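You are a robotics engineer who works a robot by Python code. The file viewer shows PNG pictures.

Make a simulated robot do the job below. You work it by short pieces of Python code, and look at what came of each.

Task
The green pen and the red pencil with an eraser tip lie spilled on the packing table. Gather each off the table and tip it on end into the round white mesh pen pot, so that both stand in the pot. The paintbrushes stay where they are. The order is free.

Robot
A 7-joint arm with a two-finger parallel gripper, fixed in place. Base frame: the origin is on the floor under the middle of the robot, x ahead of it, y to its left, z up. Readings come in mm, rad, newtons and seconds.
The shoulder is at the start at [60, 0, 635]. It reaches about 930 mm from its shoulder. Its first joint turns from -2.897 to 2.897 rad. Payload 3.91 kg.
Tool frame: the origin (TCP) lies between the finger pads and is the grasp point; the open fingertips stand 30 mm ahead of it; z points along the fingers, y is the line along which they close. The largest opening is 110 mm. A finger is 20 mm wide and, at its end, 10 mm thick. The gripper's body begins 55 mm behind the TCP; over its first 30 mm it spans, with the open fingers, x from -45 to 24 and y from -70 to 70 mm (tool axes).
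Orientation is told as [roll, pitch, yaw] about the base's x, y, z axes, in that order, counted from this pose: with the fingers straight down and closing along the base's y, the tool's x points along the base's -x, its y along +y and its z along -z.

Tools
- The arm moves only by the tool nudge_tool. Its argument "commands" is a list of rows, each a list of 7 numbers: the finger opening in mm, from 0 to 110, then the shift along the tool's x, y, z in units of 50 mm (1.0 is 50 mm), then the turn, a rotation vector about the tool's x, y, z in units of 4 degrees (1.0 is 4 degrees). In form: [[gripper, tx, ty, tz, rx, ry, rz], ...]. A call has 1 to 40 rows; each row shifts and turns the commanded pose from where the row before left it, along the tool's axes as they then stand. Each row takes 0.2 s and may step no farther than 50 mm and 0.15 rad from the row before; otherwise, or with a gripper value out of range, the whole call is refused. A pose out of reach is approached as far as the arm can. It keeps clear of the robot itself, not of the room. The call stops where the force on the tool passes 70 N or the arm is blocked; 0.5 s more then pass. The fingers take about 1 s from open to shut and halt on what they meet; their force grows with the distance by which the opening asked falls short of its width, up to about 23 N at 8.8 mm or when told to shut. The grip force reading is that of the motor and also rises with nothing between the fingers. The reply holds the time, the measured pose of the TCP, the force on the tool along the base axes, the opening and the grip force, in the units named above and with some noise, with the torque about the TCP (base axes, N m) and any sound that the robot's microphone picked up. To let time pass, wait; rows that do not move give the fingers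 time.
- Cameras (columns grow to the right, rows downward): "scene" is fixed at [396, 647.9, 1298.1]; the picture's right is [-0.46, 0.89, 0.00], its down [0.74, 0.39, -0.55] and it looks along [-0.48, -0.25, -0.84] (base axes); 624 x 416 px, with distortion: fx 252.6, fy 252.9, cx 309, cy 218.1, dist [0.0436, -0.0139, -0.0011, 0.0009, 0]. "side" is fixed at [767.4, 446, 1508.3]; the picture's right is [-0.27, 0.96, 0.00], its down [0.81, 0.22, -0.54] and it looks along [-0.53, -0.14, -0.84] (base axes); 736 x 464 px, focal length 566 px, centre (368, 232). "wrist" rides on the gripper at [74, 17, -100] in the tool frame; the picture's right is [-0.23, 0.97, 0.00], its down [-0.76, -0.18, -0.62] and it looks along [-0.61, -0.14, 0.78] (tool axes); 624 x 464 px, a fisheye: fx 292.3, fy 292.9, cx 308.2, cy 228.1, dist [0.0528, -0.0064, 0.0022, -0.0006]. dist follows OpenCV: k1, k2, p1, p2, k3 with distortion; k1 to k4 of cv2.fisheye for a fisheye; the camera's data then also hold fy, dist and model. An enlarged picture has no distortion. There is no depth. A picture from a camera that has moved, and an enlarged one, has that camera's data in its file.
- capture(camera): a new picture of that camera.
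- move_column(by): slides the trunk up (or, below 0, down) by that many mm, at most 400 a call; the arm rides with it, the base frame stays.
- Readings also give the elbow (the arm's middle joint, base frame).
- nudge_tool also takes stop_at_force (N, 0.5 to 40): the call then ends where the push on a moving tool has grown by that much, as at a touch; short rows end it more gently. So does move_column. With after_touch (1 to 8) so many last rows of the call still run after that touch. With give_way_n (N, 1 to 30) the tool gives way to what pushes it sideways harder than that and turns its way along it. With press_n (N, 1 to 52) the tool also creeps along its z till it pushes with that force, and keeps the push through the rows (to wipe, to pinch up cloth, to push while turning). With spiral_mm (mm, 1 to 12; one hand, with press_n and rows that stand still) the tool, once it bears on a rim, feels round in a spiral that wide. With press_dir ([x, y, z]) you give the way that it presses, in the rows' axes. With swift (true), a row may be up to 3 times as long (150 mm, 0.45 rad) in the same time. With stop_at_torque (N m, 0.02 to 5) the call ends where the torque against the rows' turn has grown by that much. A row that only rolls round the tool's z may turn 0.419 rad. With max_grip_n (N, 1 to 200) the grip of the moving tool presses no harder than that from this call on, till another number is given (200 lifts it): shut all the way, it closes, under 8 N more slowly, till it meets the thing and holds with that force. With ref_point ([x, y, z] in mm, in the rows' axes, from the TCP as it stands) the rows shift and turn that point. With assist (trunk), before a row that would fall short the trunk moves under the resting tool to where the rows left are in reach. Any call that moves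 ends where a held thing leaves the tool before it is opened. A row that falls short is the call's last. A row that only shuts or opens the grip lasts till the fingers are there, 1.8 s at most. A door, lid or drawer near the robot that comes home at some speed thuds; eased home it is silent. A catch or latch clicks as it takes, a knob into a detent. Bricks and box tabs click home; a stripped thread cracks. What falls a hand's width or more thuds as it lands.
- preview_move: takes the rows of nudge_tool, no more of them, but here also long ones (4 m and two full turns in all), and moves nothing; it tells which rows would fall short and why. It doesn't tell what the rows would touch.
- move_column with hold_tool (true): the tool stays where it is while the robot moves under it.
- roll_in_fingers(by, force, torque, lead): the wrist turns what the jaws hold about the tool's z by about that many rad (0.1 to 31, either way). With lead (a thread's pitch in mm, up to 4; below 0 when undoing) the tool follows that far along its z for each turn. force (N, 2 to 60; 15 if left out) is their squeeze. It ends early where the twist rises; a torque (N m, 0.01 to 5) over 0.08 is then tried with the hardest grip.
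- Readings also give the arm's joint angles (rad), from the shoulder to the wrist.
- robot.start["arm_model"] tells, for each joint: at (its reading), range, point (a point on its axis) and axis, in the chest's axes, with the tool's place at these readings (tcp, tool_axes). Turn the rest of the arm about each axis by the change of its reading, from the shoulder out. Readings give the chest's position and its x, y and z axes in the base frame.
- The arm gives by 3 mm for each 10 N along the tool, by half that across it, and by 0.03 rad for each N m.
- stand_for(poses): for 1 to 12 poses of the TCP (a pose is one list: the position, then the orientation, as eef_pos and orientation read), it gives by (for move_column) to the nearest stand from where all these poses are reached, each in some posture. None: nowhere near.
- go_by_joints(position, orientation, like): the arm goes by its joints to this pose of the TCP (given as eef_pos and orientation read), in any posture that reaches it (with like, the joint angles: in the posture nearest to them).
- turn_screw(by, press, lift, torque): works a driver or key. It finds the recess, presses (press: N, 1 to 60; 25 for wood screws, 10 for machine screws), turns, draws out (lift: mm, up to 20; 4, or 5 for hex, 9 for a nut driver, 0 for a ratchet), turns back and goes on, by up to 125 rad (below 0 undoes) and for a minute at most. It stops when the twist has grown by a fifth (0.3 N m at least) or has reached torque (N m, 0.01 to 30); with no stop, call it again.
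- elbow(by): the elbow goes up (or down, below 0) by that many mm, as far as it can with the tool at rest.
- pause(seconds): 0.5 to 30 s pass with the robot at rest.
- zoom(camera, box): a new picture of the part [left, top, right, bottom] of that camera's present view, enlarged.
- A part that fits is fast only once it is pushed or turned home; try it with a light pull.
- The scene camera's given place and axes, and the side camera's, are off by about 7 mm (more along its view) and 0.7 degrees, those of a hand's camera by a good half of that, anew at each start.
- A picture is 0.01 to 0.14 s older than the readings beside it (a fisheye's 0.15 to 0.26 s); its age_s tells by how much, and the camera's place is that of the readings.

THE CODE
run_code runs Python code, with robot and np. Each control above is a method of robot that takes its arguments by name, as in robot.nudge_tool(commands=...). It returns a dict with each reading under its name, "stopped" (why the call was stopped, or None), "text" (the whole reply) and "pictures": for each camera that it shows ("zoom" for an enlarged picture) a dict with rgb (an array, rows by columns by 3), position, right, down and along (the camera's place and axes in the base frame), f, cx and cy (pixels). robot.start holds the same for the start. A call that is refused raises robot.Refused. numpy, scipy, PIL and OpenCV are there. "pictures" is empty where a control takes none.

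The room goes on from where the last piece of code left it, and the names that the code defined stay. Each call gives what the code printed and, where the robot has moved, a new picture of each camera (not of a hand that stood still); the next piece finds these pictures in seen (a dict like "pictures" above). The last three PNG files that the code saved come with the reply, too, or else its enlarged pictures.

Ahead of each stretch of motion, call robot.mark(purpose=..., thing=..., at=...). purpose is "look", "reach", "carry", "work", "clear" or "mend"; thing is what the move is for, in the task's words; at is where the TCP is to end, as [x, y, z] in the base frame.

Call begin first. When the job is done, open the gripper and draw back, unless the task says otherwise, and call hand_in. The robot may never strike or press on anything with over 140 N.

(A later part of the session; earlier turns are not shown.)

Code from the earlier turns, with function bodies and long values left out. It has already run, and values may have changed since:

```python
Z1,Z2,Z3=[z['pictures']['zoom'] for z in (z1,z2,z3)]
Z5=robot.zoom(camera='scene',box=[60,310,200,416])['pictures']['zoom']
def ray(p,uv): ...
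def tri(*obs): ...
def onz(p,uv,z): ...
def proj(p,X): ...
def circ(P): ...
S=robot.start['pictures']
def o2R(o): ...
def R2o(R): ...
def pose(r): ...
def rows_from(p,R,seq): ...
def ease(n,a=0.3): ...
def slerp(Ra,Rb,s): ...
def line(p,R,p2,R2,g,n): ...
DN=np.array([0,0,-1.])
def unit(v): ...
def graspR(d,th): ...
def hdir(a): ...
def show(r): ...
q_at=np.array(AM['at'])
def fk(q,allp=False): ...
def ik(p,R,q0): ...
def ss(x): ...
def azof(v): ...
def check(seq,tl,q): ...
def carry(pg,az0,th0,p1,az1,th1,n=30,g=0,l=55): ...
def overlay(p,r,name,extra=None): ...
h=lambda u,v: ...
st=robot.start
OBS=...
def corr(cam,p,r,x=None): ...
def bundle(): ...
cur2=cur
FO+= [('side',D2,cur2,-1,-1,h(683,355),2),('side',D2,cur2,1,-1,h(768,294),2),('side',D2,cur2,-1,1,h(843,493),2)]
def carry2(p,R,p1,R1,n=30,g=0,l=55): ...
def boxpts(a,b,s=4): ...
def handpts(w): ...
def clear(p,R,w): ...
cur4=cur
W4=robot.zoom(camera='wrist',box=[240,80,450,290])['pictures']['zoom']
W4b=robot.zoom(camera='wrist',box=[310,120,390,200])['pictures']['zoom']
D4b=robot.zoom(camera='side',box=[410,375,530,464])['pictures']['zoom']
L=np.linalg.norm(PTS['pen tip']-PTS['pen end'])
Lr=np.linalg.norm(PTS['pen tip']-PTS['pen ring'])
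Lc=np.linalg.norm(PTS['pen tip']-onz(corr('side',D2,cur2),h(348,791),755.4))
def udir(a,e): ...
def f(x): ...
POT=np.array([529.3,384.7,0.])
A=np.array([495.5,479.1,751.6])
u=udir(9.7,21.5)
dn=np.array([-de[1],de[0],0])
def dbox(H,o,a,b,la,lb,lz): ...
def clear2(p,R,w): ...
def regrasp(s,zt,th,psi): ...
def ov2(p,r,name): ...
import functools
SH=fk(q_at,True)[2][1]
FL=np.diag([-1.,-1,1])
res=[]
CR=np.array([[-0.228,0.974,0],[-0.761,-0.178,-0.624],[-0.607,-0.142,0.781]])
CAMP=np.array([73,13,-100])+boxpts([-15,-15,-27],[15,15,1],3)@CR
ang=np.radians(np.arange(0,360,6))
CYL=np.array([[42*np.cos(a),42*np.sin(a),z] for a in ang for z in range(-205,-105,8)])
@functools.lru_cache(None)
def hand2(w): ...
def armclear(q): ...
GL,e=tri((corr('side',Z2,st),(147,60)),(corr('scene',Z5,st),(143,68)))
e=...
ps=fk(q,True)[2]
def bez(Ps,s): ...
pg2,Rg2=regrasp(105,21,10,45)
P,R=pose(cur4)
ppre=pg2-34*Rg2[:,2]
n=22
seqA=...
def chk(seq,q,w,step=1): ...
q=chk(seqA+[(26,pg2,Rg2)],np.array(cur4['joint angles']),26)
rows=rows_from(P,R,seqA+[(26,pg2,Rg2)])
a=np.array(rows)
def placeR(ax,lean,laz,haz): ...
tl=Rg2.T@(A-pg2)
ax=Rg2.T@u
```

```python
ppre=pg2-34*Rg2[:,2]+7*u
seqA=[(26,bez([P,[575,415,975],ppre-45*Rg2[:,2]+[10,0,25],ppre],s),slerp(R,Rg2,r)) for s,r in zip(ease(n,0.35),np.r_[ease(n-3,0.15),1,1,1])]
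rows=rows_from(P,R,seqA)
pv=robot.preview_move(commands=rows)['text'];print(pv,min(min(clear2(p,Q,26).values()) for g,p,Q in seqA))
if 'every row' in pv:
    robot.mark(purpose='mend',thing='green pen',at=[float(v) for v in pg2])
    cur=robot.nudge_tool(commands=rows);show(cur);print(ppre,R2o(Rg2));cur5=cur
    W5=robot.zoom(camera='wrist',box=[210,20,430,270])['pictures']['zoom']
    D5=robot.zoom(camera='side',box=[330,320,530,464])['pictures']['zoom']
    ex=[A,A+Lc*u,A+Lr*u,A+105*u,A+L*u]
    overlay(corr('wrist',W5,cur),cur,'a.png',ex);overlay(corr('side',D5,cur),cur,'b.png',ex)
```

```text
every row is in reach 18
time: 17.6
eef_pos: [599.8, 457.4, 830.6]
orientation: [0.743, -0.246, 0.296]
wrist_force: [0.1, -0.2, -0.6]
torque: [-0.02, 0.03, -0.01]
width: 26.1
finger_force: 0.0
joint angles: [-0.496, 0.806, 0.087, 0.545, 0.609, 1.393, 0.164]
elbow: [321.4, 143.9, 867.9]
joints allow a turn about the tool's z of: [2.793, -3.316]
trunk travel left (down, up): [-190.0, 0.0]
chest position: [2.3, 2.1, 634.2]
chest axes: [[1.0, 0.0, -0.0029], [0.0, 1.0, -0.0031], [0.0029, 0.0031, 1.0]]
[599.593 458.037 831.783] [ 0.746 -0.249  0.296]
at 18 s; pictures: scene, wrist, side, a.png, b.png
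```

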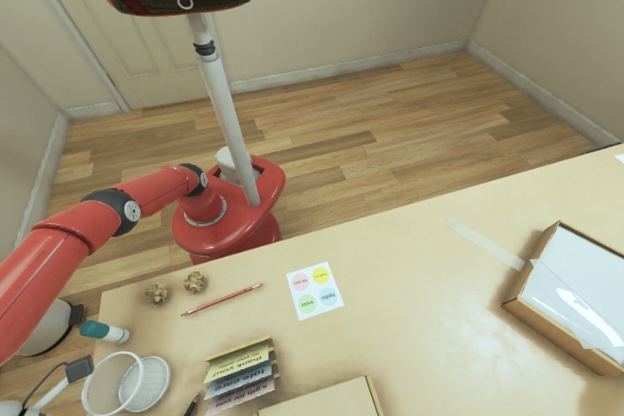

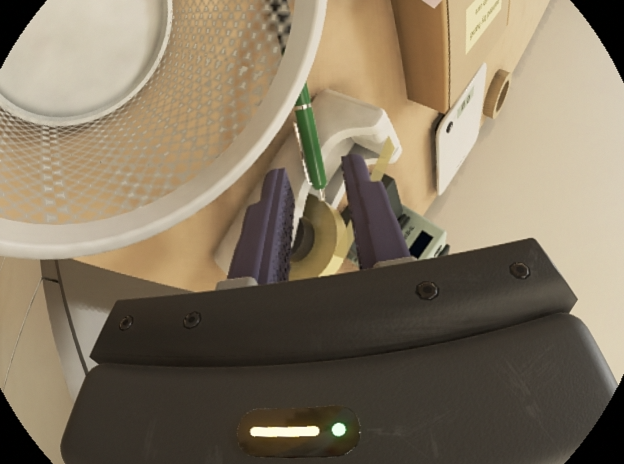

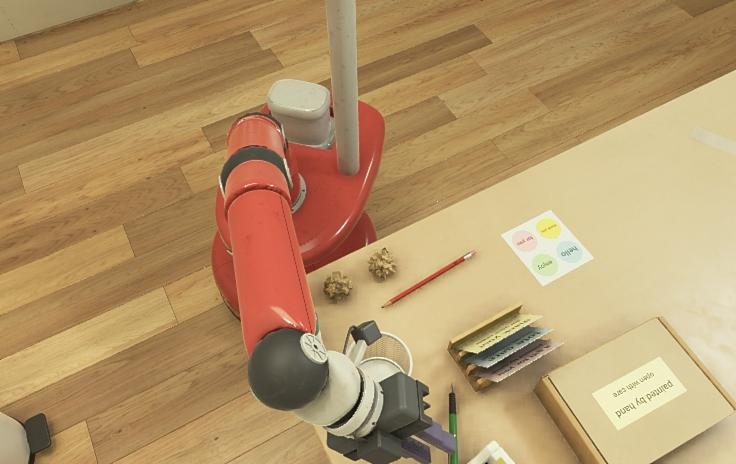

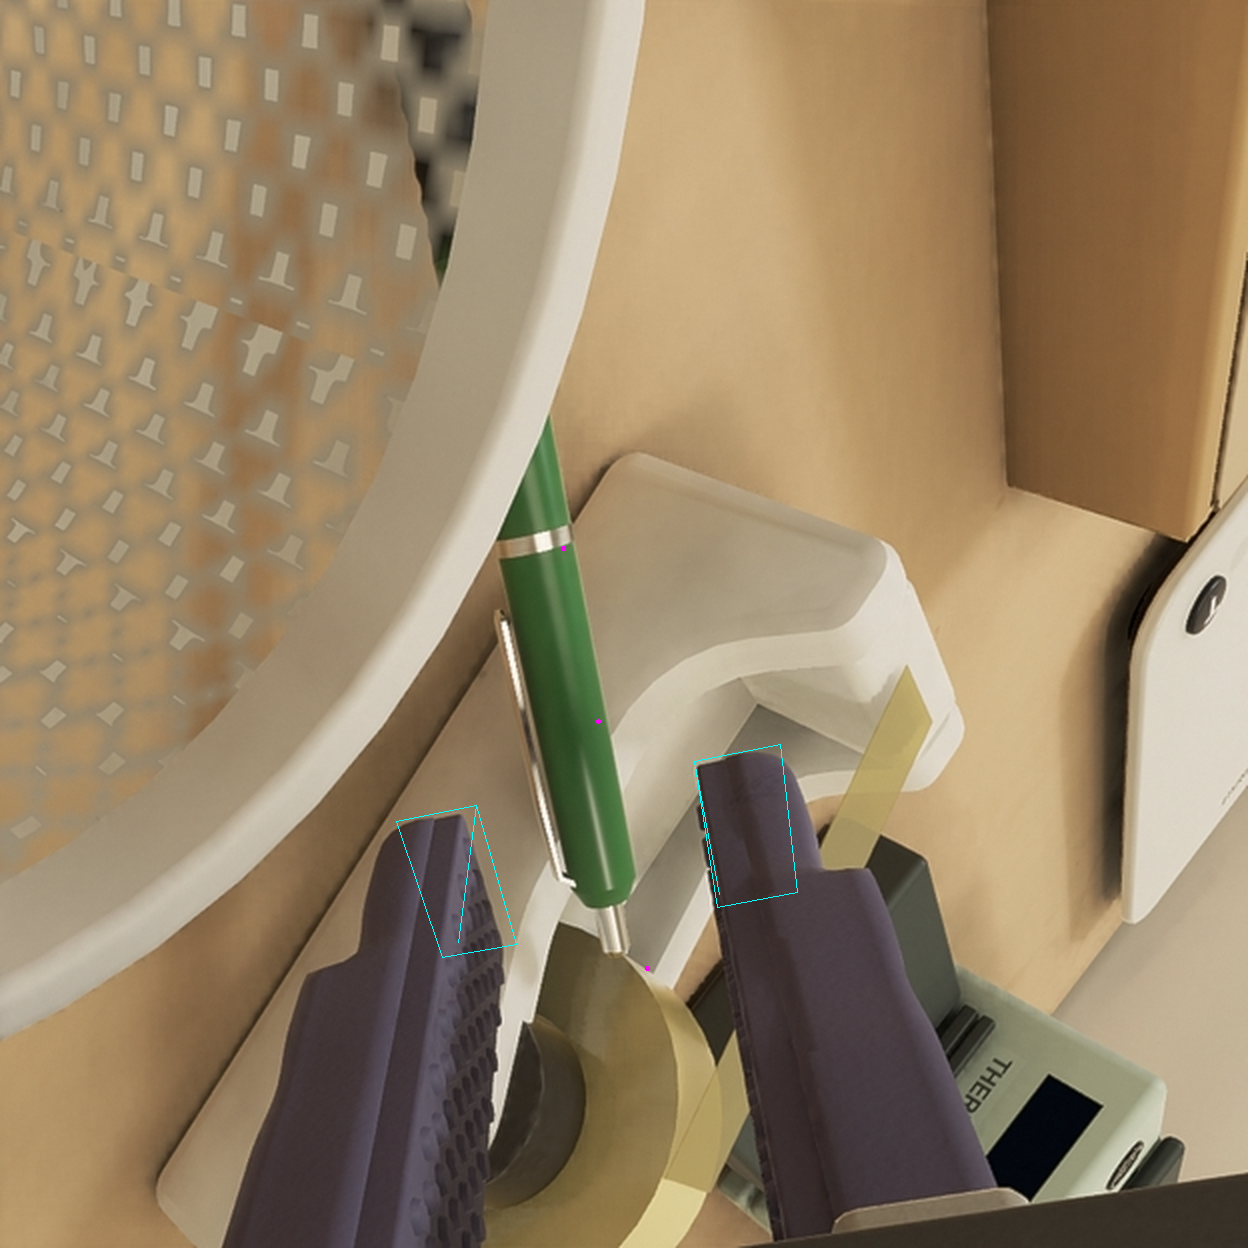

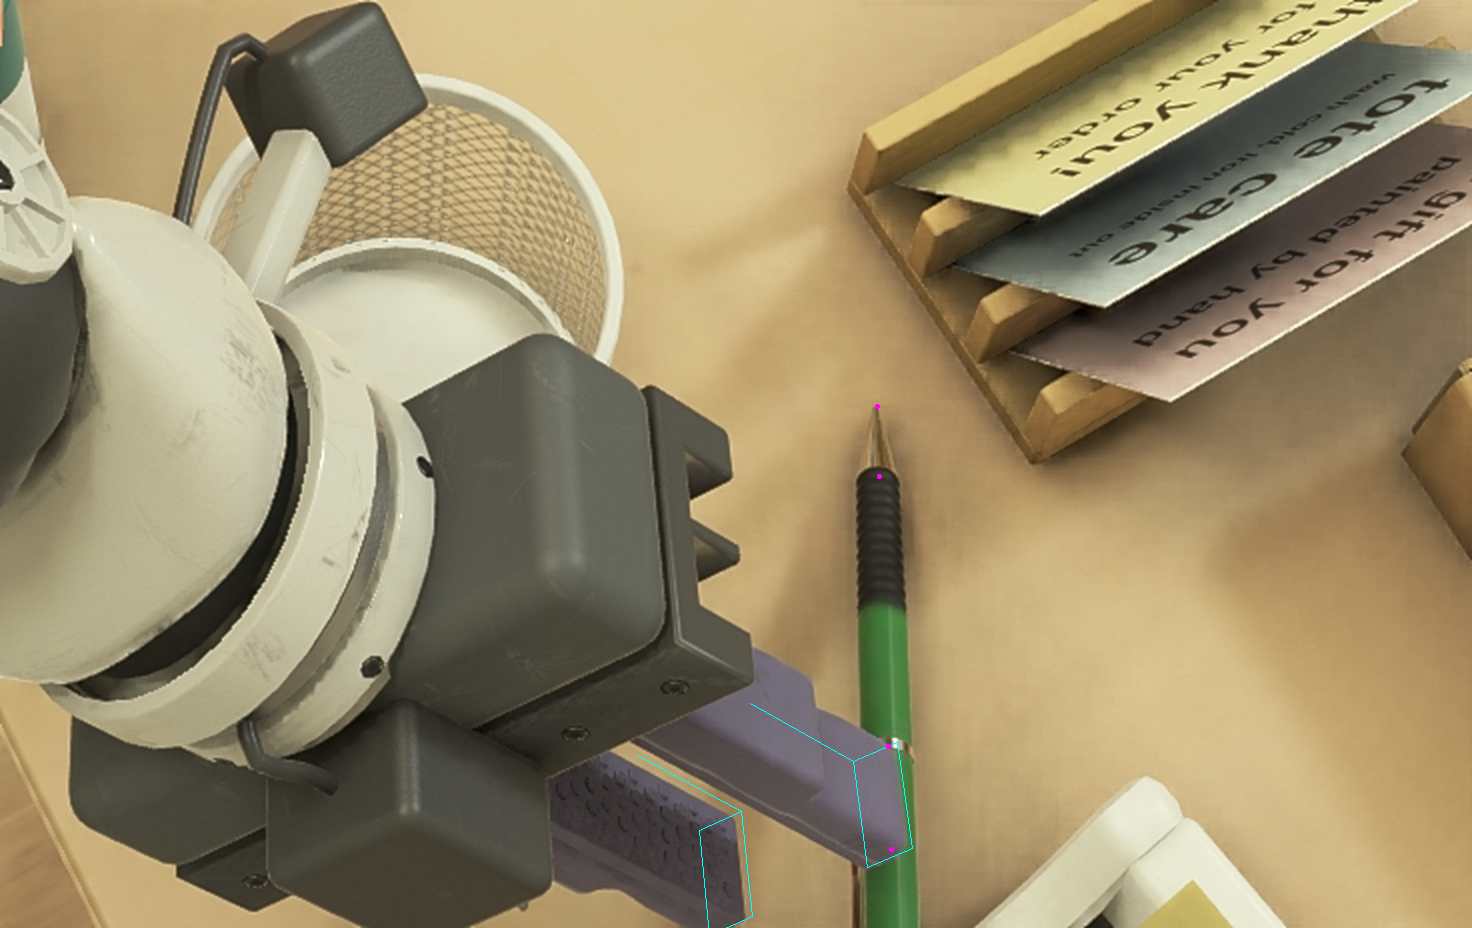

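```python
S5=dict(seen)
FO+=[('wrist',W5,cur5,1,-1,h(464,814),1.5),('wrist',W5,cur5,1,1,h(696,767),1.5),('side',D5,cur5,1,-1,h(735,816),2),('side',D5,cur5,-1,-1,h(746,917),2)]
OBS['ring2']=[('side',D4b,cur4,(282,323),2),('wrist',W5,cur5,h(535,542),1.5)]
OBS['end2']=[('wrist',W4b,cur4,(375,199),5),('wrist',W5,cur5,h(616,955),1.5)]
OBS['tapec']=[('wrist',W4,cur4,(197,191),2),('wrist',W5,cur5,h(905,665),1.5),('side',D4b,cur4,(527,425),2)]
for i in range(6): OBS['card%d'%i]=[o[:4]+(2.5,) for o in OBS['card%d'%i]]
XC,PTS=bundle()
P,R=pose(cur5)
for k in('tip2','ring2','end2'): print(k,R.T@(PTS[k]-P))
w5=corr('wrist',W5,cur5);w5f=corr('wrist',S5['wrist'],cur5)
print('disp base',onz(w5,h(600,480),750),onz(w5,h(400,790),750),onz(w5,h(180,1140),750))
print('cam',w5['position'])
outer=[(326,5),(322,35),(306,88),(277,137),(238,182),(190,218),(130,246),(60,259),(2,257)]
for z in (841,843,845,847,849): print(z,circ([onz(w5f,q,z) for q in outer]))
flo=[(166,5),(160,50),(135,88),(95,110),(50,116),(5,103)]
for z in (750,753,756): print(z,circ([onz(w5f,q,z) for q in flo]))
```

```text
rms 0.8465084639455929 4.067093344717335
[[  0.585  -4.315  -6.437  -7.219   7.494   4.704]
 [  6.175   2.472   9.605  -1.358   1.613 -10.468]
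 [ -1.116  -3.576  -0.425   9.365   1.634  -9.737]] [ 0.996  9.661 29.903]
pencil tip [413.9 358.7 754.3] [0.5 0.5 0.9]
pencil end [281.2 473.9 753. ] [0.4 0.4 0.9]
pencil ferrule [299.1 458.3 753.7] [0.4 0.5 0.9]
pen tip [435.2 407.7 755.2] [0.5 0.4 0.8]
pen ring [365.8 452.8 755.3] [0.4 0.5 0.8]
pen end [315.8 485.1 754.1] [0.4 0.4 0.9]
sheet0 [167.2 578.6 749.2] [1.  1.4 2.5]
sheet1 [241.3 653.2 749.2] [1.  1.1 1.8]
sheet2 [312.2 581.5 750.2] [0.9 1.1 1.8]
sheet3 [237.9 507.6 750.2] [0.9 0.9 1.9]
card0 [400.8 573.2 821.7] [0.8 0.7 1.6]
card1 [475.6 498.5 822. ] [0.6 0.6 1.6]
card2 [416.  588.3 822.2] [0.8 0.7 1.6]
card3 [490.6 513.7 822.7] [0.6 0.6 1.5]
card4 [431.1 603.4 822.2] [0.8 0.7 1.6]
card5 [505.5 528.7 822.8] [0.6 0.7 1.5]
tip2 [495.8 478.8 751.4] [0.5 0.5 1.5]
cone2 [512.6 481.7 758.5] [0.5 0.5 1.5]
ring2 [571.9 492.4 777. ] [0.4 0.8 1. ]
end2 [629.9 504.8 795. ] [1.1 1.5 1.5]
tapec [585.7 548.1 804.4] [0.5 0.7 0.8]
tip2 [109.711   0.801  74.167]
ring2 [29.023 -1.826 63.477]
end2 [-32.696  -3.473  57.824]
disp base [572.637 532.063 750.   ] [619.768 496.166 750.   ] [677.002 454.071 750.   ]
cam [531.778 374.771 893.129]
841 (array([528.844, 384.165]), np.float64(45.66309778719541), np.float64(0.27374752988519513))
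843 (array([528.957, 383.805]), np.float64(43.91117181816486), np.float64(0.26324483887638717))
845 (array([529.069, 383.444]), np.float64(42.15924584913569), np.float64(0.2527421478675544))
847 (array([529.182, 383.084]), np.float64(40.407319880107345), np.float64(0.24223945685874307))
849 (array([529.294, 382.723]), np.float64(38.65539391107242), np.float64(0.2317367658499533))
750 (array([527.386, 382.732]), np.float64(41.438156612298954), np.float64(0.7410379856279362))
753 (array([527.478, 382.565]), np.float64(40.56960833300523), np.float64(0.7255057486770099))
756 (array([527.57 , 382.398]), np.float64(39.70106005370806), np.float64(0.7099735117261298))
at 18 s; pictures: none, as the robot has not moved
```

```python
POT=np.array([529,383.8,0.])
u=unit(PTS['ring2']-PTS['tip2']);A=PTS['ring2']-82.6*u;print(A,azof(u),np.degrees(np.arcsin(u[2])))
w4=corr('wrist',W4,cur4);w4b=corr('wrist',W4b,cur4);d4b=corr('side',D4b,cur4)
D00=np.array([570,542,750.])
for z in (744,750,756):
    print(z,[round((onz(w4b,q,z)-D00)@dn,1) for q in((320,374),(620,373))],[round((onz(w5,h(*q),z)-D00)@dn,1) for q in((575,520),(400,795),(310,930),(170,1153))])
for z in (800,805,810): print('side top edge',z,[round((onz(d4b,q,z)-D00)@dn,1) for q in((478,347),)])
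for z in (750,770,790): print('side low edge',z,[round((onz(d4b,q,z)-D00)@dn,1) for q in((420,400),(356,461))])
D0=D00-4*dn
for s_ in (99,102,105):
  for th in (7,10):
    for psi in (45,49):
        p,Q=regrasp(s_,22,th,psi);q,e=ik(p,Q,np.array(cur5['joint angles']))
        print(s_,th,psi,p.round(0),q.round(2),round(e,1),armclear(q),clear2(p,Q,22))
```

```text
[494.72  478.564 751.067] 10.150806193529487 18.29374333370095
744 [np.float64(2.1), np.float64(3.4)] [np.float64(0.3), np.float64(1.7), np.float64(1.6), np.float64(3.2)]
750 [np.float64(-0.9), np.float64(0.3)] [np.float64(-5.9), np.float64(-4.6), np.float64(-4.7), np.float64(-3.2)]
756 [np.float64(-3.9), np.float64(-2.7)] [np.float64(-12.2), np.float64(-10.9), np.float64(-11.0), np.float64(-9.5)]
side top edge 800 [np.float64(-4.7)]
side top edge 805 [np.float64(-4.4)]
side top edge 810 [np.float64(-4.0)]
side low edge 750 [np.float64(-7.3), np.float64(-6.0)]
side low edge 770 [np.float64(-6.0), np.float64(-4.7)]
side low edge 790 [np.float64(-4.6), np.float64(-3.3)]
99 7 45 [588. 480. 798.] [-0.52  0.76  0.09  0.74  0.63  1.24  0.13] 0.0 (52, 29) {'pot': 2, 'glue': 74, 'disp': 3, 'cards': 60, 'ball': 125, 'table': np.float64(9.5)}
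99 7 49 [588. 479. 797.] [-0.49  0.75  0.13  0.8   0.68  1.2   0.07] 0.0 (49, 25) {'pot': -1, 'glue': 66, 'disp': 4, 'cards': 60, 'ball': 120, 'table': np.float64(8.8)}
99 10 45 [589. 480. 798.] [-0.52  0.83  0.1   0.61  0.62  1.35  0.17] 0.0 (49, 20) {'pot': 7, 'glue': 76, 'disp': 4, 'cards': 60, 'ball': 131, 'table': np.float64(9.8)}
99 10 49 [589. 479. 797.] [-0.49  0.81  0.13  0.68  0.67  1.3   0.1 ] 0.0 (48, 18) {'pot': 3, 'glue': 68, 'disp': 4, 'cards': 60, 'ball': 126, 'table': np.float64(9.1)}
102 7 45 [591. 480. 799.] [-0.52  0.77  0.09  0.71  0.62  1.25  0.14] 0.0 (52, 28) {'pot': 4, 'glue': 75, 'disp': 1, 'cards': 63, 'ball': 127, 'table': np.float64(10.4)}
102 7 49 [591. 479. 798.] [-0.49  0.76  0.13  0.77  0.68  1.22  0.07] 0.0 (50, 24) {'pot': 0, 'glue': 68, 'disp': 2, 'cards': 63, 'ball': 122, 'table': np.float64(9.8)}
102 10 45 [592. 480. 799.] [-0.53  0.85  0.09  0.57  0.62  1.36  0.18] 0.0 (48, 18) {'pot': 9, 'glue': 77, 'disp': 1, 'cards': 63, 'ball': 134, 'table': np.float64(10.7)}
102 10 49 [592. 479. 798.] [-0.49  0.83  0.13  0.64  0.67  1.32  0.11] 0.0 (48, 17) {'pot': 5, 'glue': 70, 'disp': 2, 'cards': 63, 'ball': 129, 'table': np.float64(10.0)}
105 7 45 [593. 481. 800.] [-0.52  0.79  0.09  0.68  0.62  1.27  0.15] 0.0 (52, 26) {'pot': 6, 'glue': 76, 'disp': 0, 'cards': 66, 'ball': 130, 'table': np.float64(11.4)}
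105 7 49 [594. 480. 798.] [-0.49  0.78  0.13  0.74  0.68  1.23  0.08] 0.0 (50, 23) {'pot': 2, 'glue': 69, 'disp': 0, 'cards': 66, 'ball': 125, 'table': np.float64(10.7)}
105 10 45 [594. 481. 800.] [-0.53  0.87  0.09  0.52  0.61  1.38  0.19] 0.0 (47, 14) {'pot': 11, 'glue': 79, 'disp': 0, 'cards': 65, 'ball': 136, 'table': np.float64(11.6)}
105 10 49 [595. 480. 799.] [-0.49  0.85  0.13  0.6   0.67  1.34  0.12] 0.0 (48, 14) {'pot': 8, 'glue': 71, 'disp': 0, 'cards': 65, 'ball': 131, 'table': np.float64(11.0)}
at 18 s; pictures: none, as the robot has not moved
```

```python
pg2,Rg2=regrasp(100,22,10,43.5);pg2=pg2-0.5*Rg2[:,1]
P,R=pose(cur5)
seq=[]
dl=R.T@(pg2-P);print(dl)
for s in ease(9):
    k=min(1,1.6*s)
    seq.append((22,P+R@(dl*[k,k,s]),slerp(R,Rg2,k)))
print([list(clear2(p,Q,22).values())[:3] for g,p,Q in seq])
rows=rows_from(P,R,seq);pv=robot.preview_move(commands=rows)['text'];print(pv)
if 'every row' in pv and min(clear2(p,Q,22)['pot'] for g,p,Q in seq)>=6:
    robot.mark(purpose='mend',thing='green pen',at=[float(v) for v in pg2])
    cur=robot.nudge_tool(commands=rows,stop_at_force=4);show(cur);print(pg2,R2o(Rg2));cur6=cur
    W6=robot.zoom(camera='wrist',box=[230,70,410,270])['pictures']['zoom']
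    D6=robot.zoom(camera='side',box=[330,320,530,464])['pictures']['zoom']
    ex=[A,A+Lc*u,A+Lr*u,A+100*u,A+L*u]
    overlay(corr('wrist',W6,cur),cur,'a.png',ex);overlay(corr('side',D6,cur),cur,'b.png',ex)
```

```text
[10.847 -2.597 39.208]
[[18, 69, 21], [17, 69, 19], [15, 70, 16], [13, 72, 13], [11, 73, 11], [11, 75, 8], [11, 77, 5], [10, 79, 3], [9, 79, 3]]
every row is in reach
time: 19.9
eef_pos: [589.3, 480.1, 799.3]
orientation: [0.731, -0.193, 0.296]
wrist_force: [-1.0, 0.4, -0.4]
torque: [-0.02, 0.04, 0.04]
width: 22.0
finger_force: 0.1
joint angles: [-0.532, 0.824, 0.087, 0.595, 0.599, 1.358, 0.185]
elbow: [315.7, 154.3, 862.0]
joints allow a turn about the tool's z of: [2.793, -3.316]
trunk travel left (down, up): [-190.0, 0.0]
chest position: [2.3, 2.2, 634.2]
chest axes: [[1.0, 0.0, -0.0029], [0.0, 1.0, -0.0034], [0.0029, 0.0034, 1.0]]
[589.693 480.049 798.249] [ 0.728 -0.191  0.299]
at 20 s; pictures: scene, wrist, side, a.png, b.png
```

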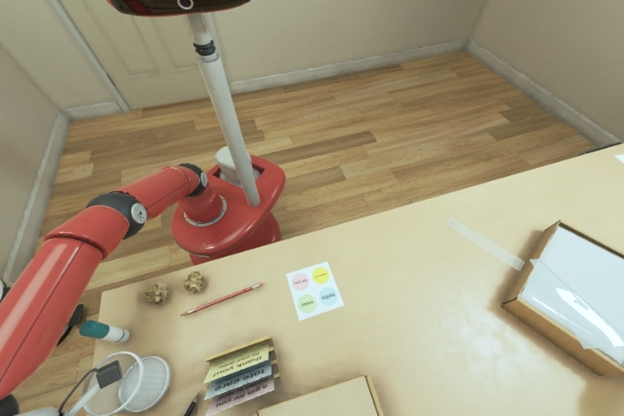

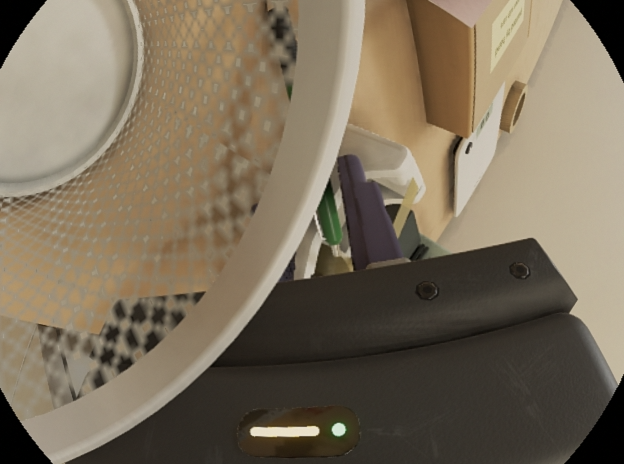

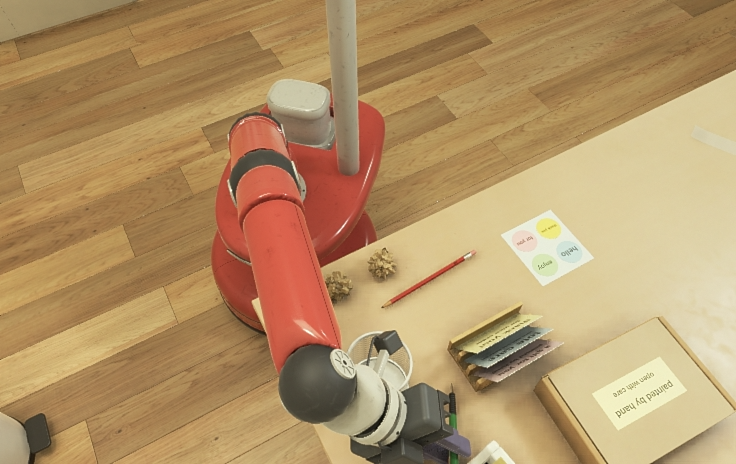

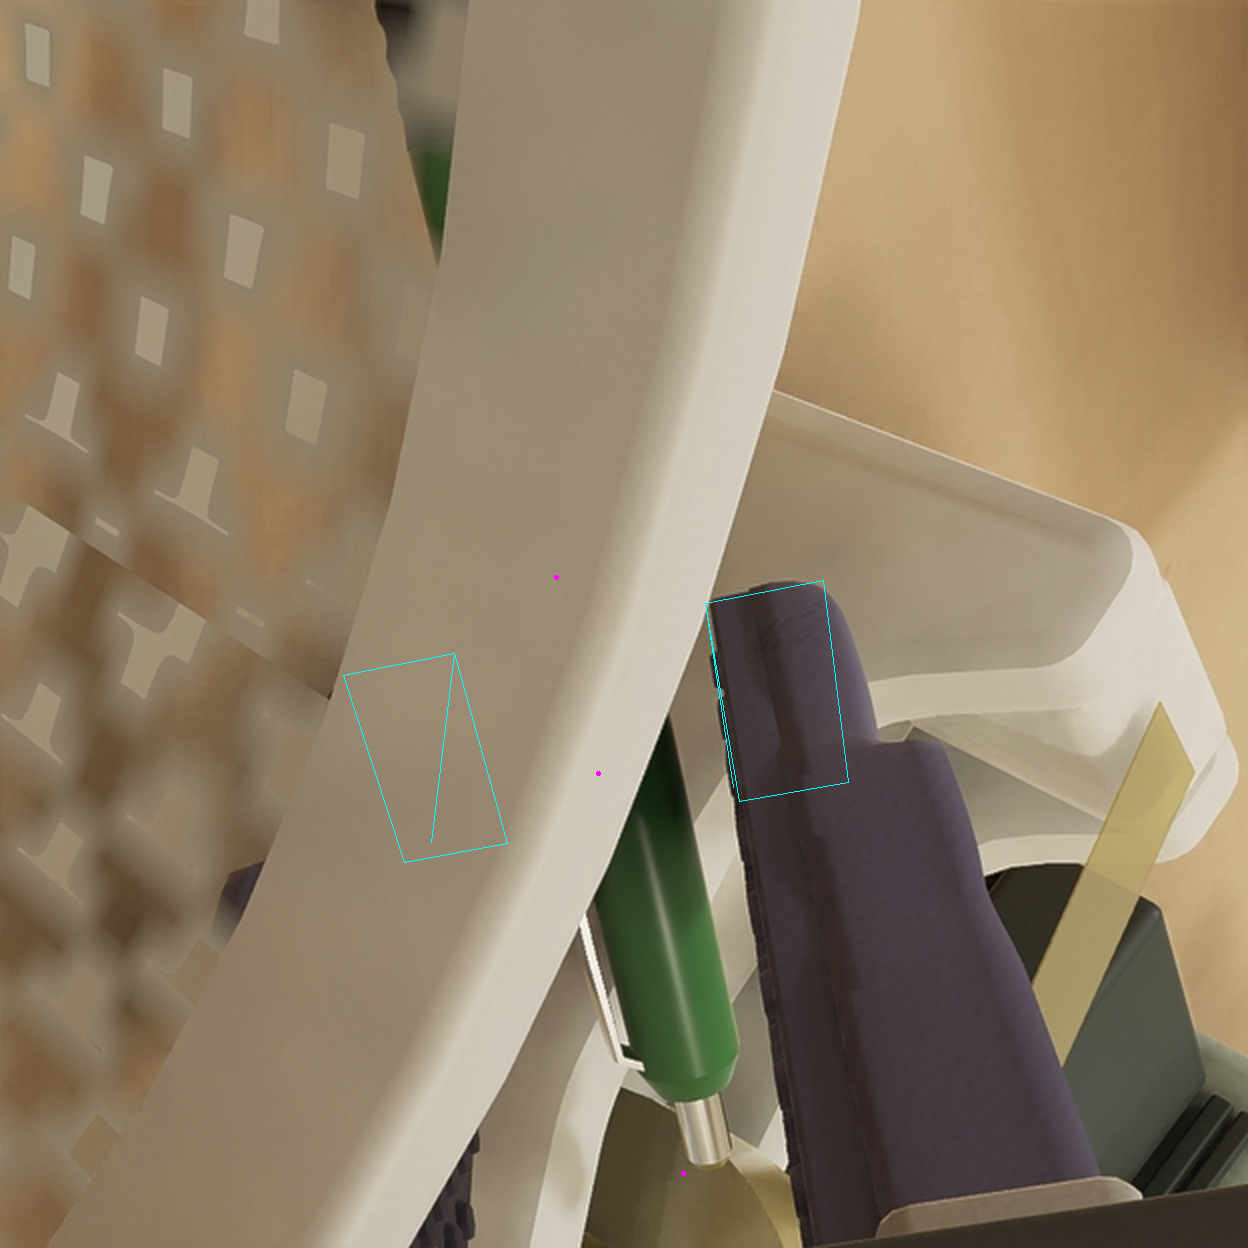

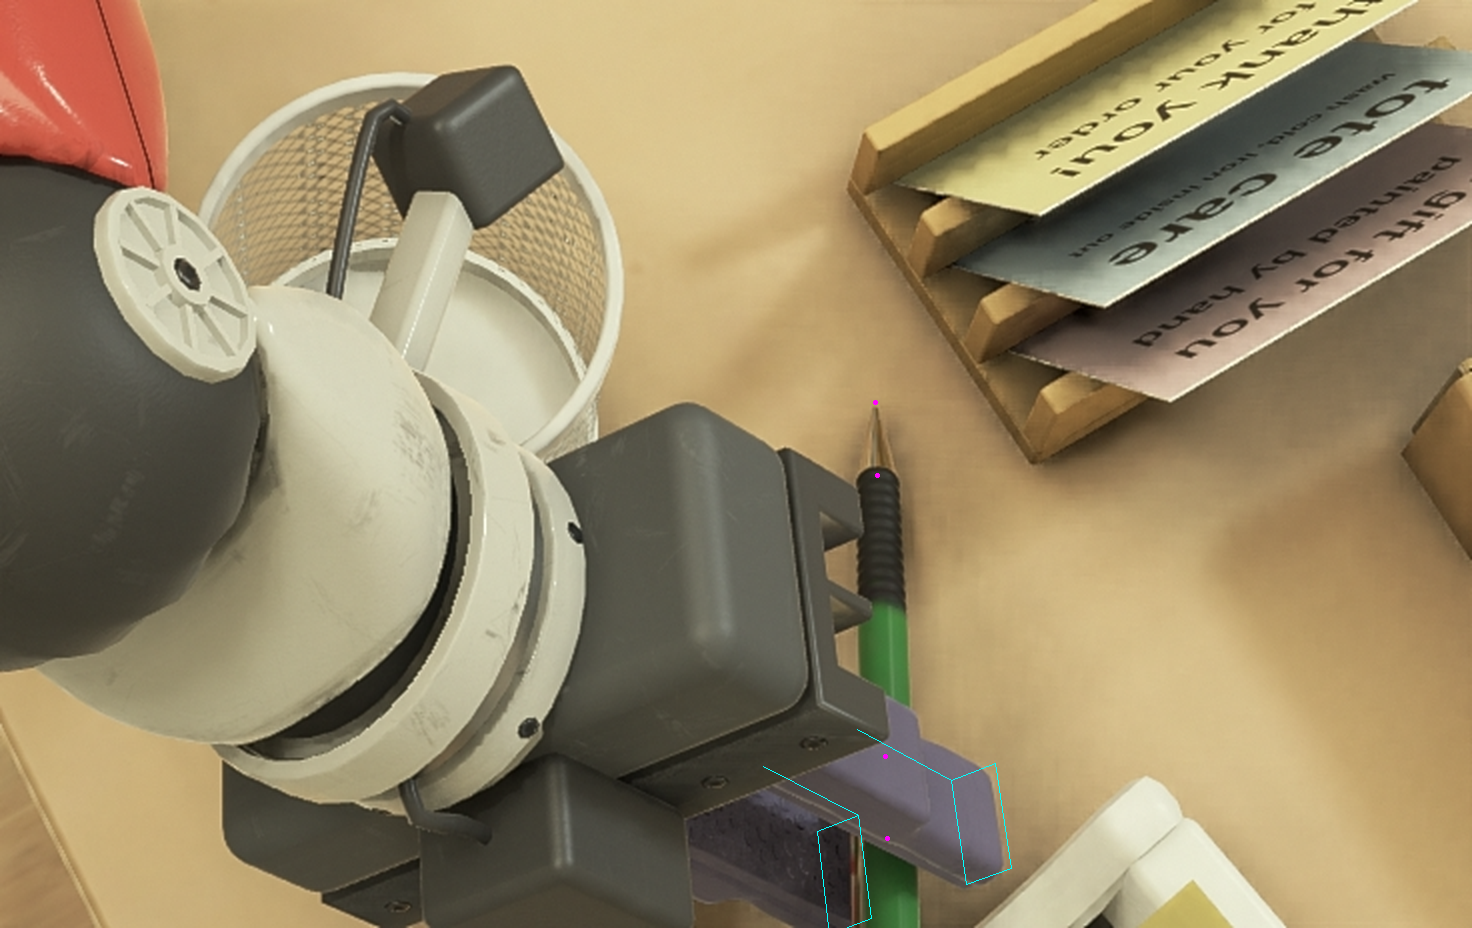

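```python
P,R=pose(cur6)
w6=corr('wrist',W6,cur6)
X,e=tri((w6,h(710,1160)),(w5,h(616,955)),(w4b,(375,199)));print(X,e,R.T@(X-P))
dl=np.array([0.7,1.2,2.0]);print(clear2(P+R@dl,R,22))
cur=robot.nudge_tool(commands=[[22,*(dl/50),0,0,0],[0,0,0,0,0,0,0]],max_grip_n=13);show(cur);cur7=cur
W7=robot.zoom(camera='wrist',box=[230,70,410,270])['pictures']['zoom']
D7=robot.zoom(camera='side',box=[330,320,530,464])['pictures']['zoom']
overlay(corr('wrist',W7,cur),cur,'a.png',ex);overlay(corr('side',D7,cur),cur,'b.png',ex)
```

```text
[629.564 504.997 795.397] [2.1, 0.4, 1.9] [-44.177   0.567  17.446]
{'pot': 9, 'glue': 80, 'disp': 2, 'cards': 59, 'ball': 133, 'table': np.float64(10.3)}
time: 20.9
eef_pos: [588.9, 482.2, 797.7]
orientation: [0.729, -0.19, 0.299]
wrist_force: [1.0, 0.5, 0.1]
torque: [0.02, -0.05, -0.01]
width: 11.7
finger_force: 11.6
joint angles: [-0.538, 0.834, 0.086, 0.576, 0.597, 1.365, 0.195]
elbow: [319.9, 157.2, 860.3]
joints allow a turn about the tool's z of: [2.793, -3.316]
trunk travel left (down, up): [-190.0, 0.0]
chest position: [2.3, 2.2, 634.2]
chest axes: [[1.0, 0.0, -0.0029], [0.0, 1.0, -0.0033], [0.0029, 0.0033, 1.0]]
at 21 s; pictures: scene, wrist, side, a.png, b.png
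```

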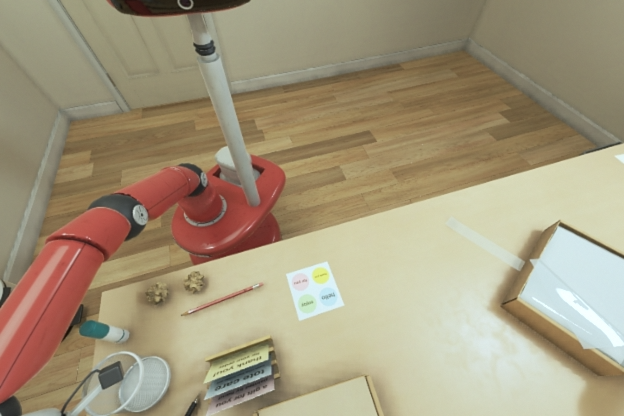

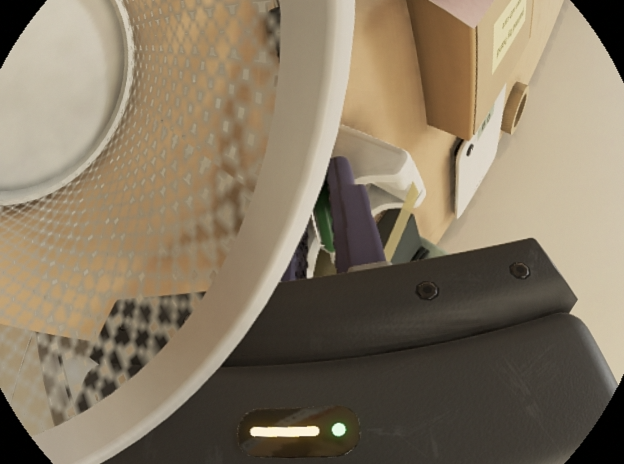

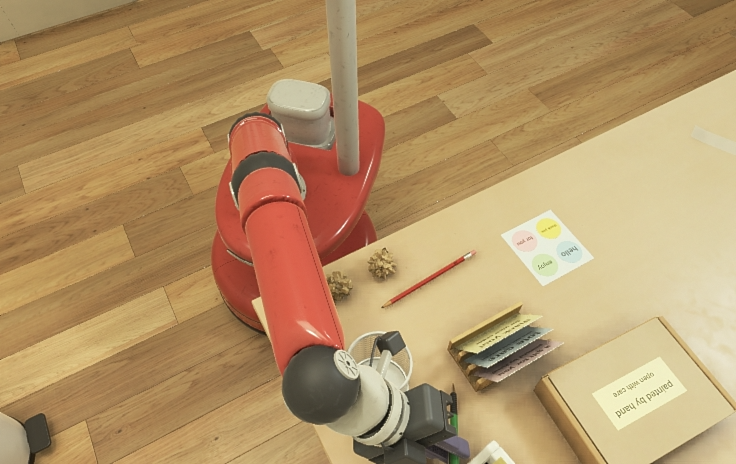

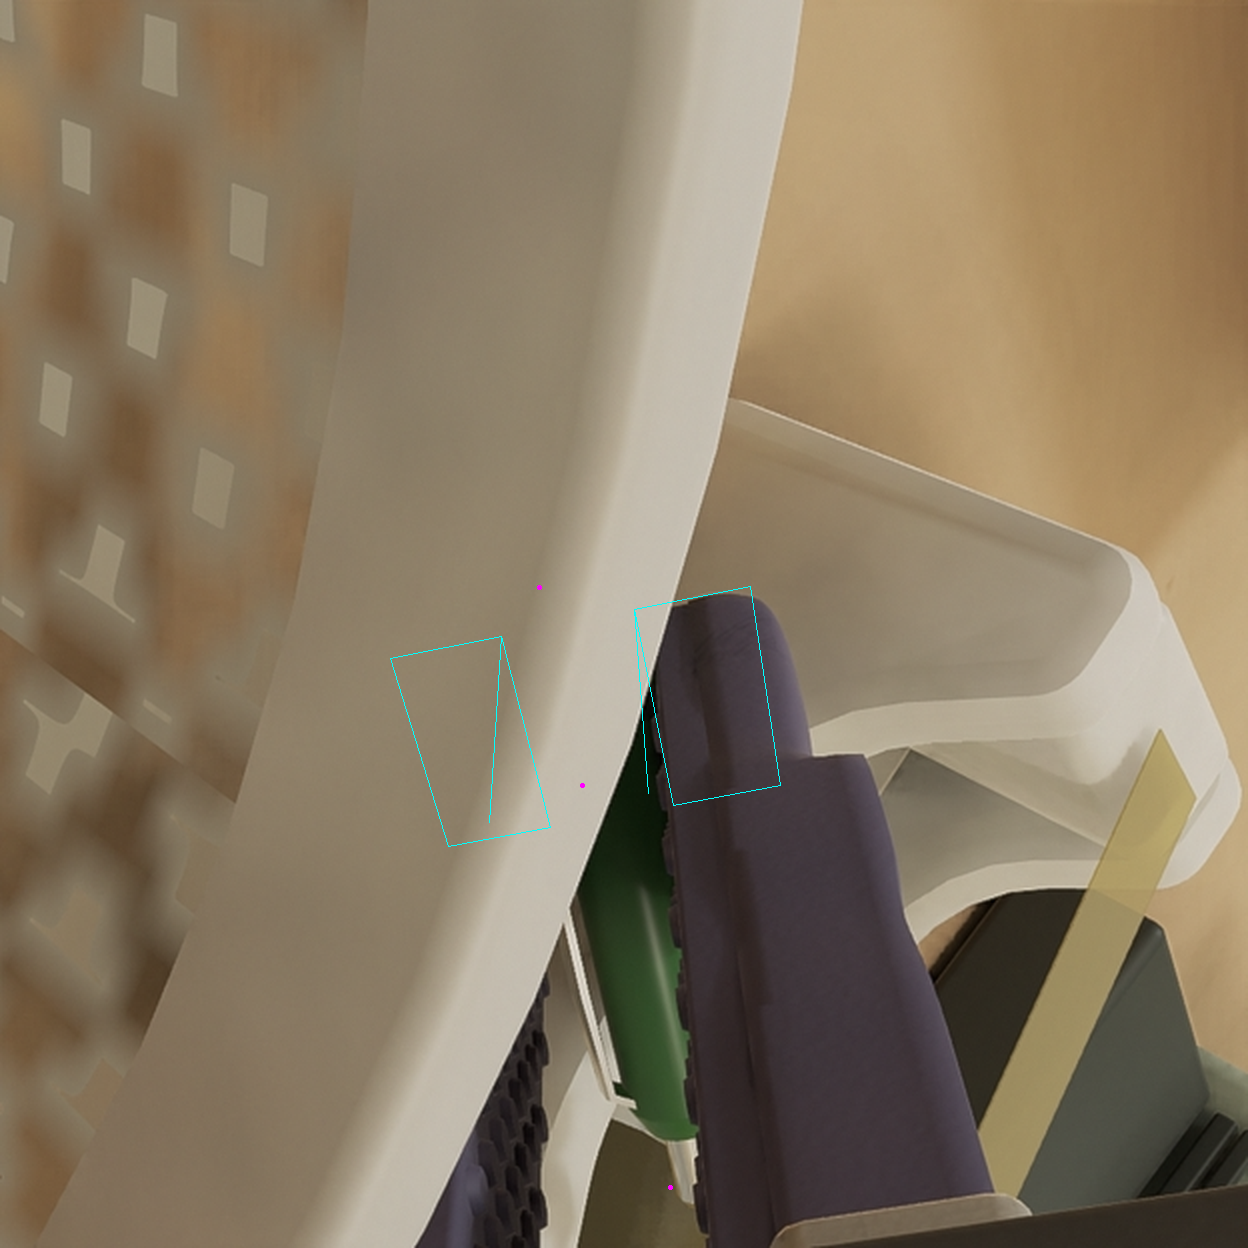

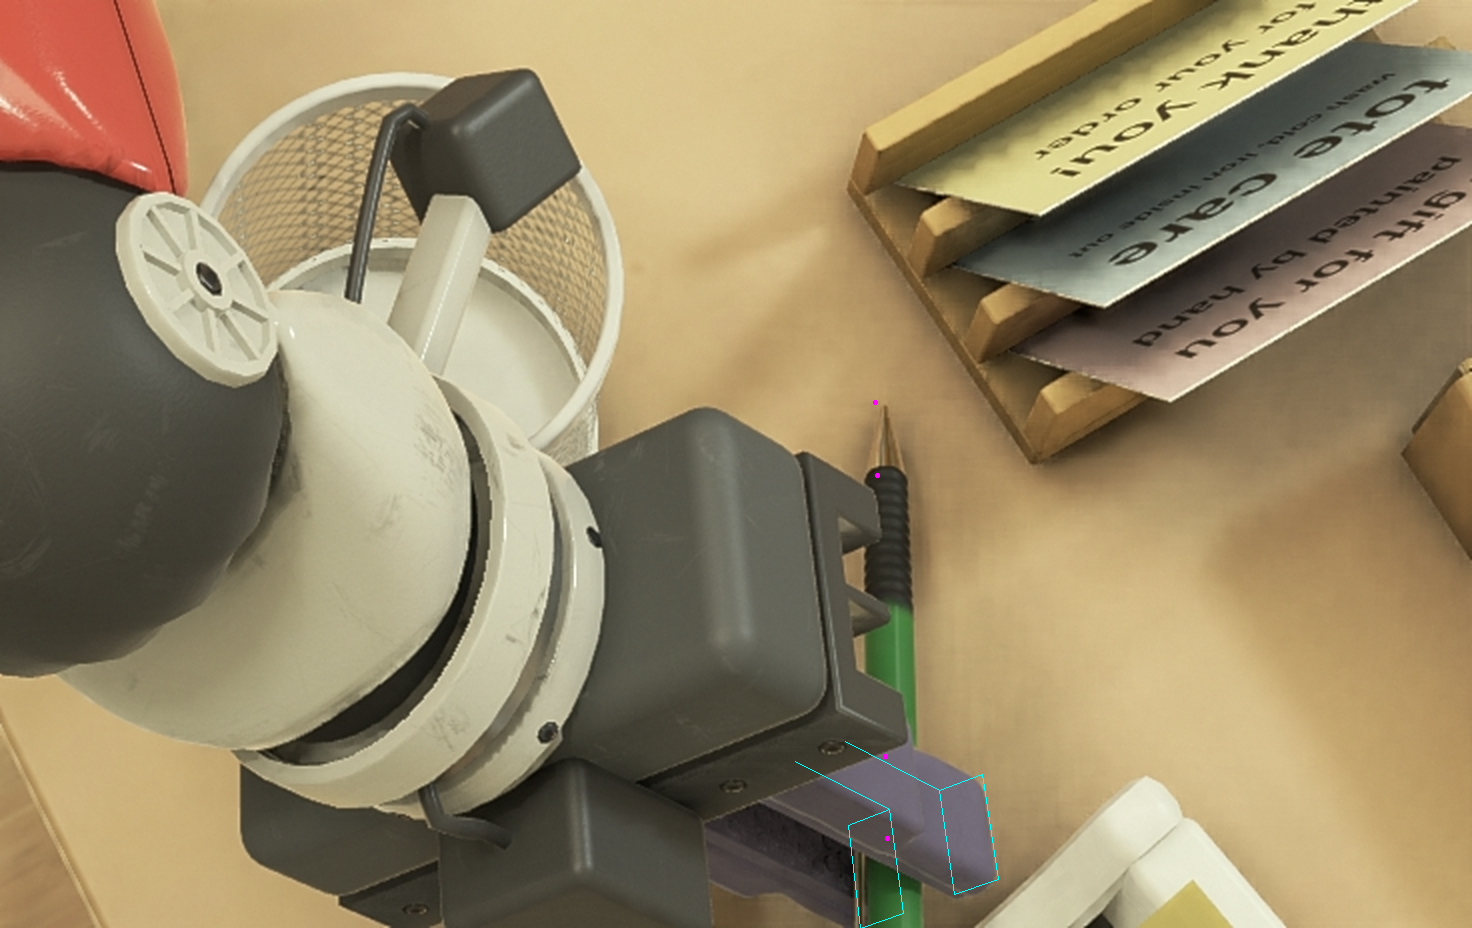

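```python
P,R=pose(cur7)
tl=R.T@(onz(corr('side',D7,cur7),h(884,405),751.5)-P);el=R.T@(A+L*u-P);el[1]=1;print(tl,el)
ax=unit(el-tl)
laz,haz,lean,off=32,-143,19,17
Rr=placeR(ax,lean,laz,haz);T=POT+[0,0,757]-off*hdir(laz);pr=T-Rr@tl
print(pr,R2o(Rr),clear2(pr,Rr,12),clear2(pr,Rr,20))
p1=pr+[0,0,112]
n=22
seqB=[]
for s in ease(n,0.3):
    seqB.append((0,bez([P,P+[8,-25,90],p1+[35,45,15],p1],s),slerp(R,Rr,ss((s-0.06)/0.94))))
def penclear(p,Q,tl,ax,Ln,rad=5):
    H=p+(tl+np.linspace(0,Ln,60)[:,None]*ax)@Q.T
    r=np.linalg.norm((H-POT)[:,:2],axis=1)
    return round(np.hypot(r-39.6,np.maximum(H[:,2]-845,0)).min()-2-rad),round(dbox(H,np.array([452,466,750.]),hdir(135),hdir(45),118,84,74)-1)
q=np.array(cur7['joint angles'])
for g,p,Q in seqB+[(0,pr,Rr)]:
    q,e=ik(p,Q,q);print(p.round(0),(p+Q@tl).round(0),q.round(2),round(e,1),armclear(q),list(clear2(p,Q,12).values())[:5],penclear(p,Q,tl,ax,142))
rows=rows_from(P,R,seqB+[(0,pr,Rr)]);a=np.array(rows);print(np.linalg.norm(a[:,4:],axis=1).max()*np.radians(4),robot.preview_move(commands=rows)['text'])
```

```text
[97.426  0.396 38.311] [-41.985   1.     12.712]
[528.385 380.273 860.63 ] [ 0.069 -1.058  0.584] {'pot': 7, 'glue': 20, 'disp': 116, 'cards': 88, 'ball': 31, 'table': np.float64(74.4)} {'pot': 5, 'glue': 20, 'disp': 116, 'cards': 88, 'ball': 31, 'table': np.float64(74.4)}
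[589. 482. 799.] [495. 480. 753.] [-0.54  0.85  0.08  0.56  0.59  1.37  0.2 ] 0.0 (48, 19) [10, 81, 3, 63, 135] (54, 20)
[589. 481. 803.] [495. 479. 757.] [-0.54  0.85  0.08  0.54  0.59  1.39  0.21] 0.0 (51, 20) [12, 81, 4, 63, 137] (53, 21)
[590. 479. 810.] [496. 477. 763.] [-0.54  0.87  0.08  0.49  0.59  1.42  0.23] 0.0 (55, 22) [13, 82, 5, 64, 140] (51, 22)
[590. 476. 819.] [496. 474. 773.] [-0.54  0.89  0.08  0.42  0.59  1.46  0.25] 0.0 (60, 23) [14, 84, 8, 65, 145] (48, 24)
[590. 473. 831.] [497. 471. 784.] [-0.54  0.92  0.07  0.32  0.58  1.51  0.28] 0.0 (65, 24) [15, 87, 15, 67, 151] (45, 27)
[589. 468. 846.] [498. 467. 796.] [-0.54  0.94  0.06  0.22  0.57  1.56  0.31] 0.5 (72, 27) [17, 91, 24, 69, 157] (40, 31)
[588. 463. 863.] [499. 461. 808.] [-0.55  0.92  0.05  0.21  0.55  1.56  0.3 ] 0.2 (86, 42) [23, 97, 27, 74, 163] (35, 35)
[586. 457. 879.] [501. 456. 818.] [-0.56  0.97  0.02  0.05  0.52  1.61  0.32] 0.0 (91, 43) [36, 103, 34, 82, 167] (29, 41)
[583. 451. 895.] [503. 450. 827.] [-0.57  0.94 -0.01  0.03  0.49  1.6   0.3 ] 3.9 (105, 58) [47, 107, 48, 92, 169] (23, 46)
[579. 445. 911.] [506. 444. 835.] [-0.59  0.91 -0.04  0.03  0.46  1.58  0.27] 9.8 (120, 74) [54, 110, 64, 103, 170] (17, 54)
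[575. 439. 925.] [510. 438. 842.] [-0.6   0.88 -0.08  0.03  0.42  1.56  0.23] 17.2 (134, 89) [60, 113, 80, 114, 169] (10, 63)
[570. 432. 937.] [514. 431. 849.] [-0.62  0.85 -0.11  0.03  0.39  1.54  0.2 ] 25.8 (146, 103) [67, 114, 96, 124, 168] (3, 72)
[565. 425. 948.] [517. 423. 855.] [-0.64  0.83 -0.15  0.03  0.35  1.51  0.17] 35.5 (158, 116) [76, 115, 110, 134, 165] (3, 82)
[559. 418. 958.] [521. 415. 860.] [-0.66  0.81 -0.18  0.03  0.32  1.49  0.14] 45.8 (169, 127) [84, 115, 123, 143, 162] (10, 91)
[553. 411. 965.] [523. 407. 865.] [-0.67  0.79 -0.22  0.03  0.29  1.47  0.11] 56.5 (178, 137) [91, 114, 135, 150, 158] (18, 100)
[547. 403. 970.] [523. 399. 868.] [-0.69  0.78 -0.24  0.03  0.27  1.46  0.09] 67.0 (186, 145) [97, 112, 145, 156, 153] (26, 107)
[541. 396. 973.] [523. 391. 870.] [-0.69  0.76 -0.26  0.03  0.26  1.46  0.07] 75.6 (192, 151) [101, 111, 152, 159, 150] (32, 112)
[537. 391. 974.] [521. 385. 871.] [-0.7   0.76 -0.27  0.03  0.25  1.46  0.06] 82.2 (197, 155) [103, 110, 158, 161, 147] (33, 115)
[533. 386. 974.] [519. 381. 870.] [-0.7   0.75 -0.28  0.03  0.25  1.47  0.06] 87.0 (200, 158) [103, 109, 162, 161, 145] (31, 117)
[530. 383. 973.] [517. 377. 870.] [-0.7   0.75 -0.28  0.03  0.25  1.47  0.06] 90.3 (202, 160) [103, 109, 164, 161, 144] (29, 118)
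[529. 381. 973.] [515. 375. 869.] [-0.7   0.74 -0.29  0.03  0.26  1.48  0.05] 92.1 (203, 161) [103, 108, 166, 161, 143] (27, 118)
[528. 380. 973.] [515. 375. 869.] [-0.7   0.74 -0.29  0.03  0.26  1.48  0.05] 92.7 (204, 161) [103, 108, 166, 161, 143] (26, 118)
[528. 380. 861.] [515. 375. 757.] [-0.7   0.87 -0.3   0.03  0.27  1.47  0.06] 155.7 (134, 100) [7, 20, 116, 88, 31] (16, 110)
0.10374275712335265 every row is in reach
at 21 s; pictures: scene, wrist, side
```

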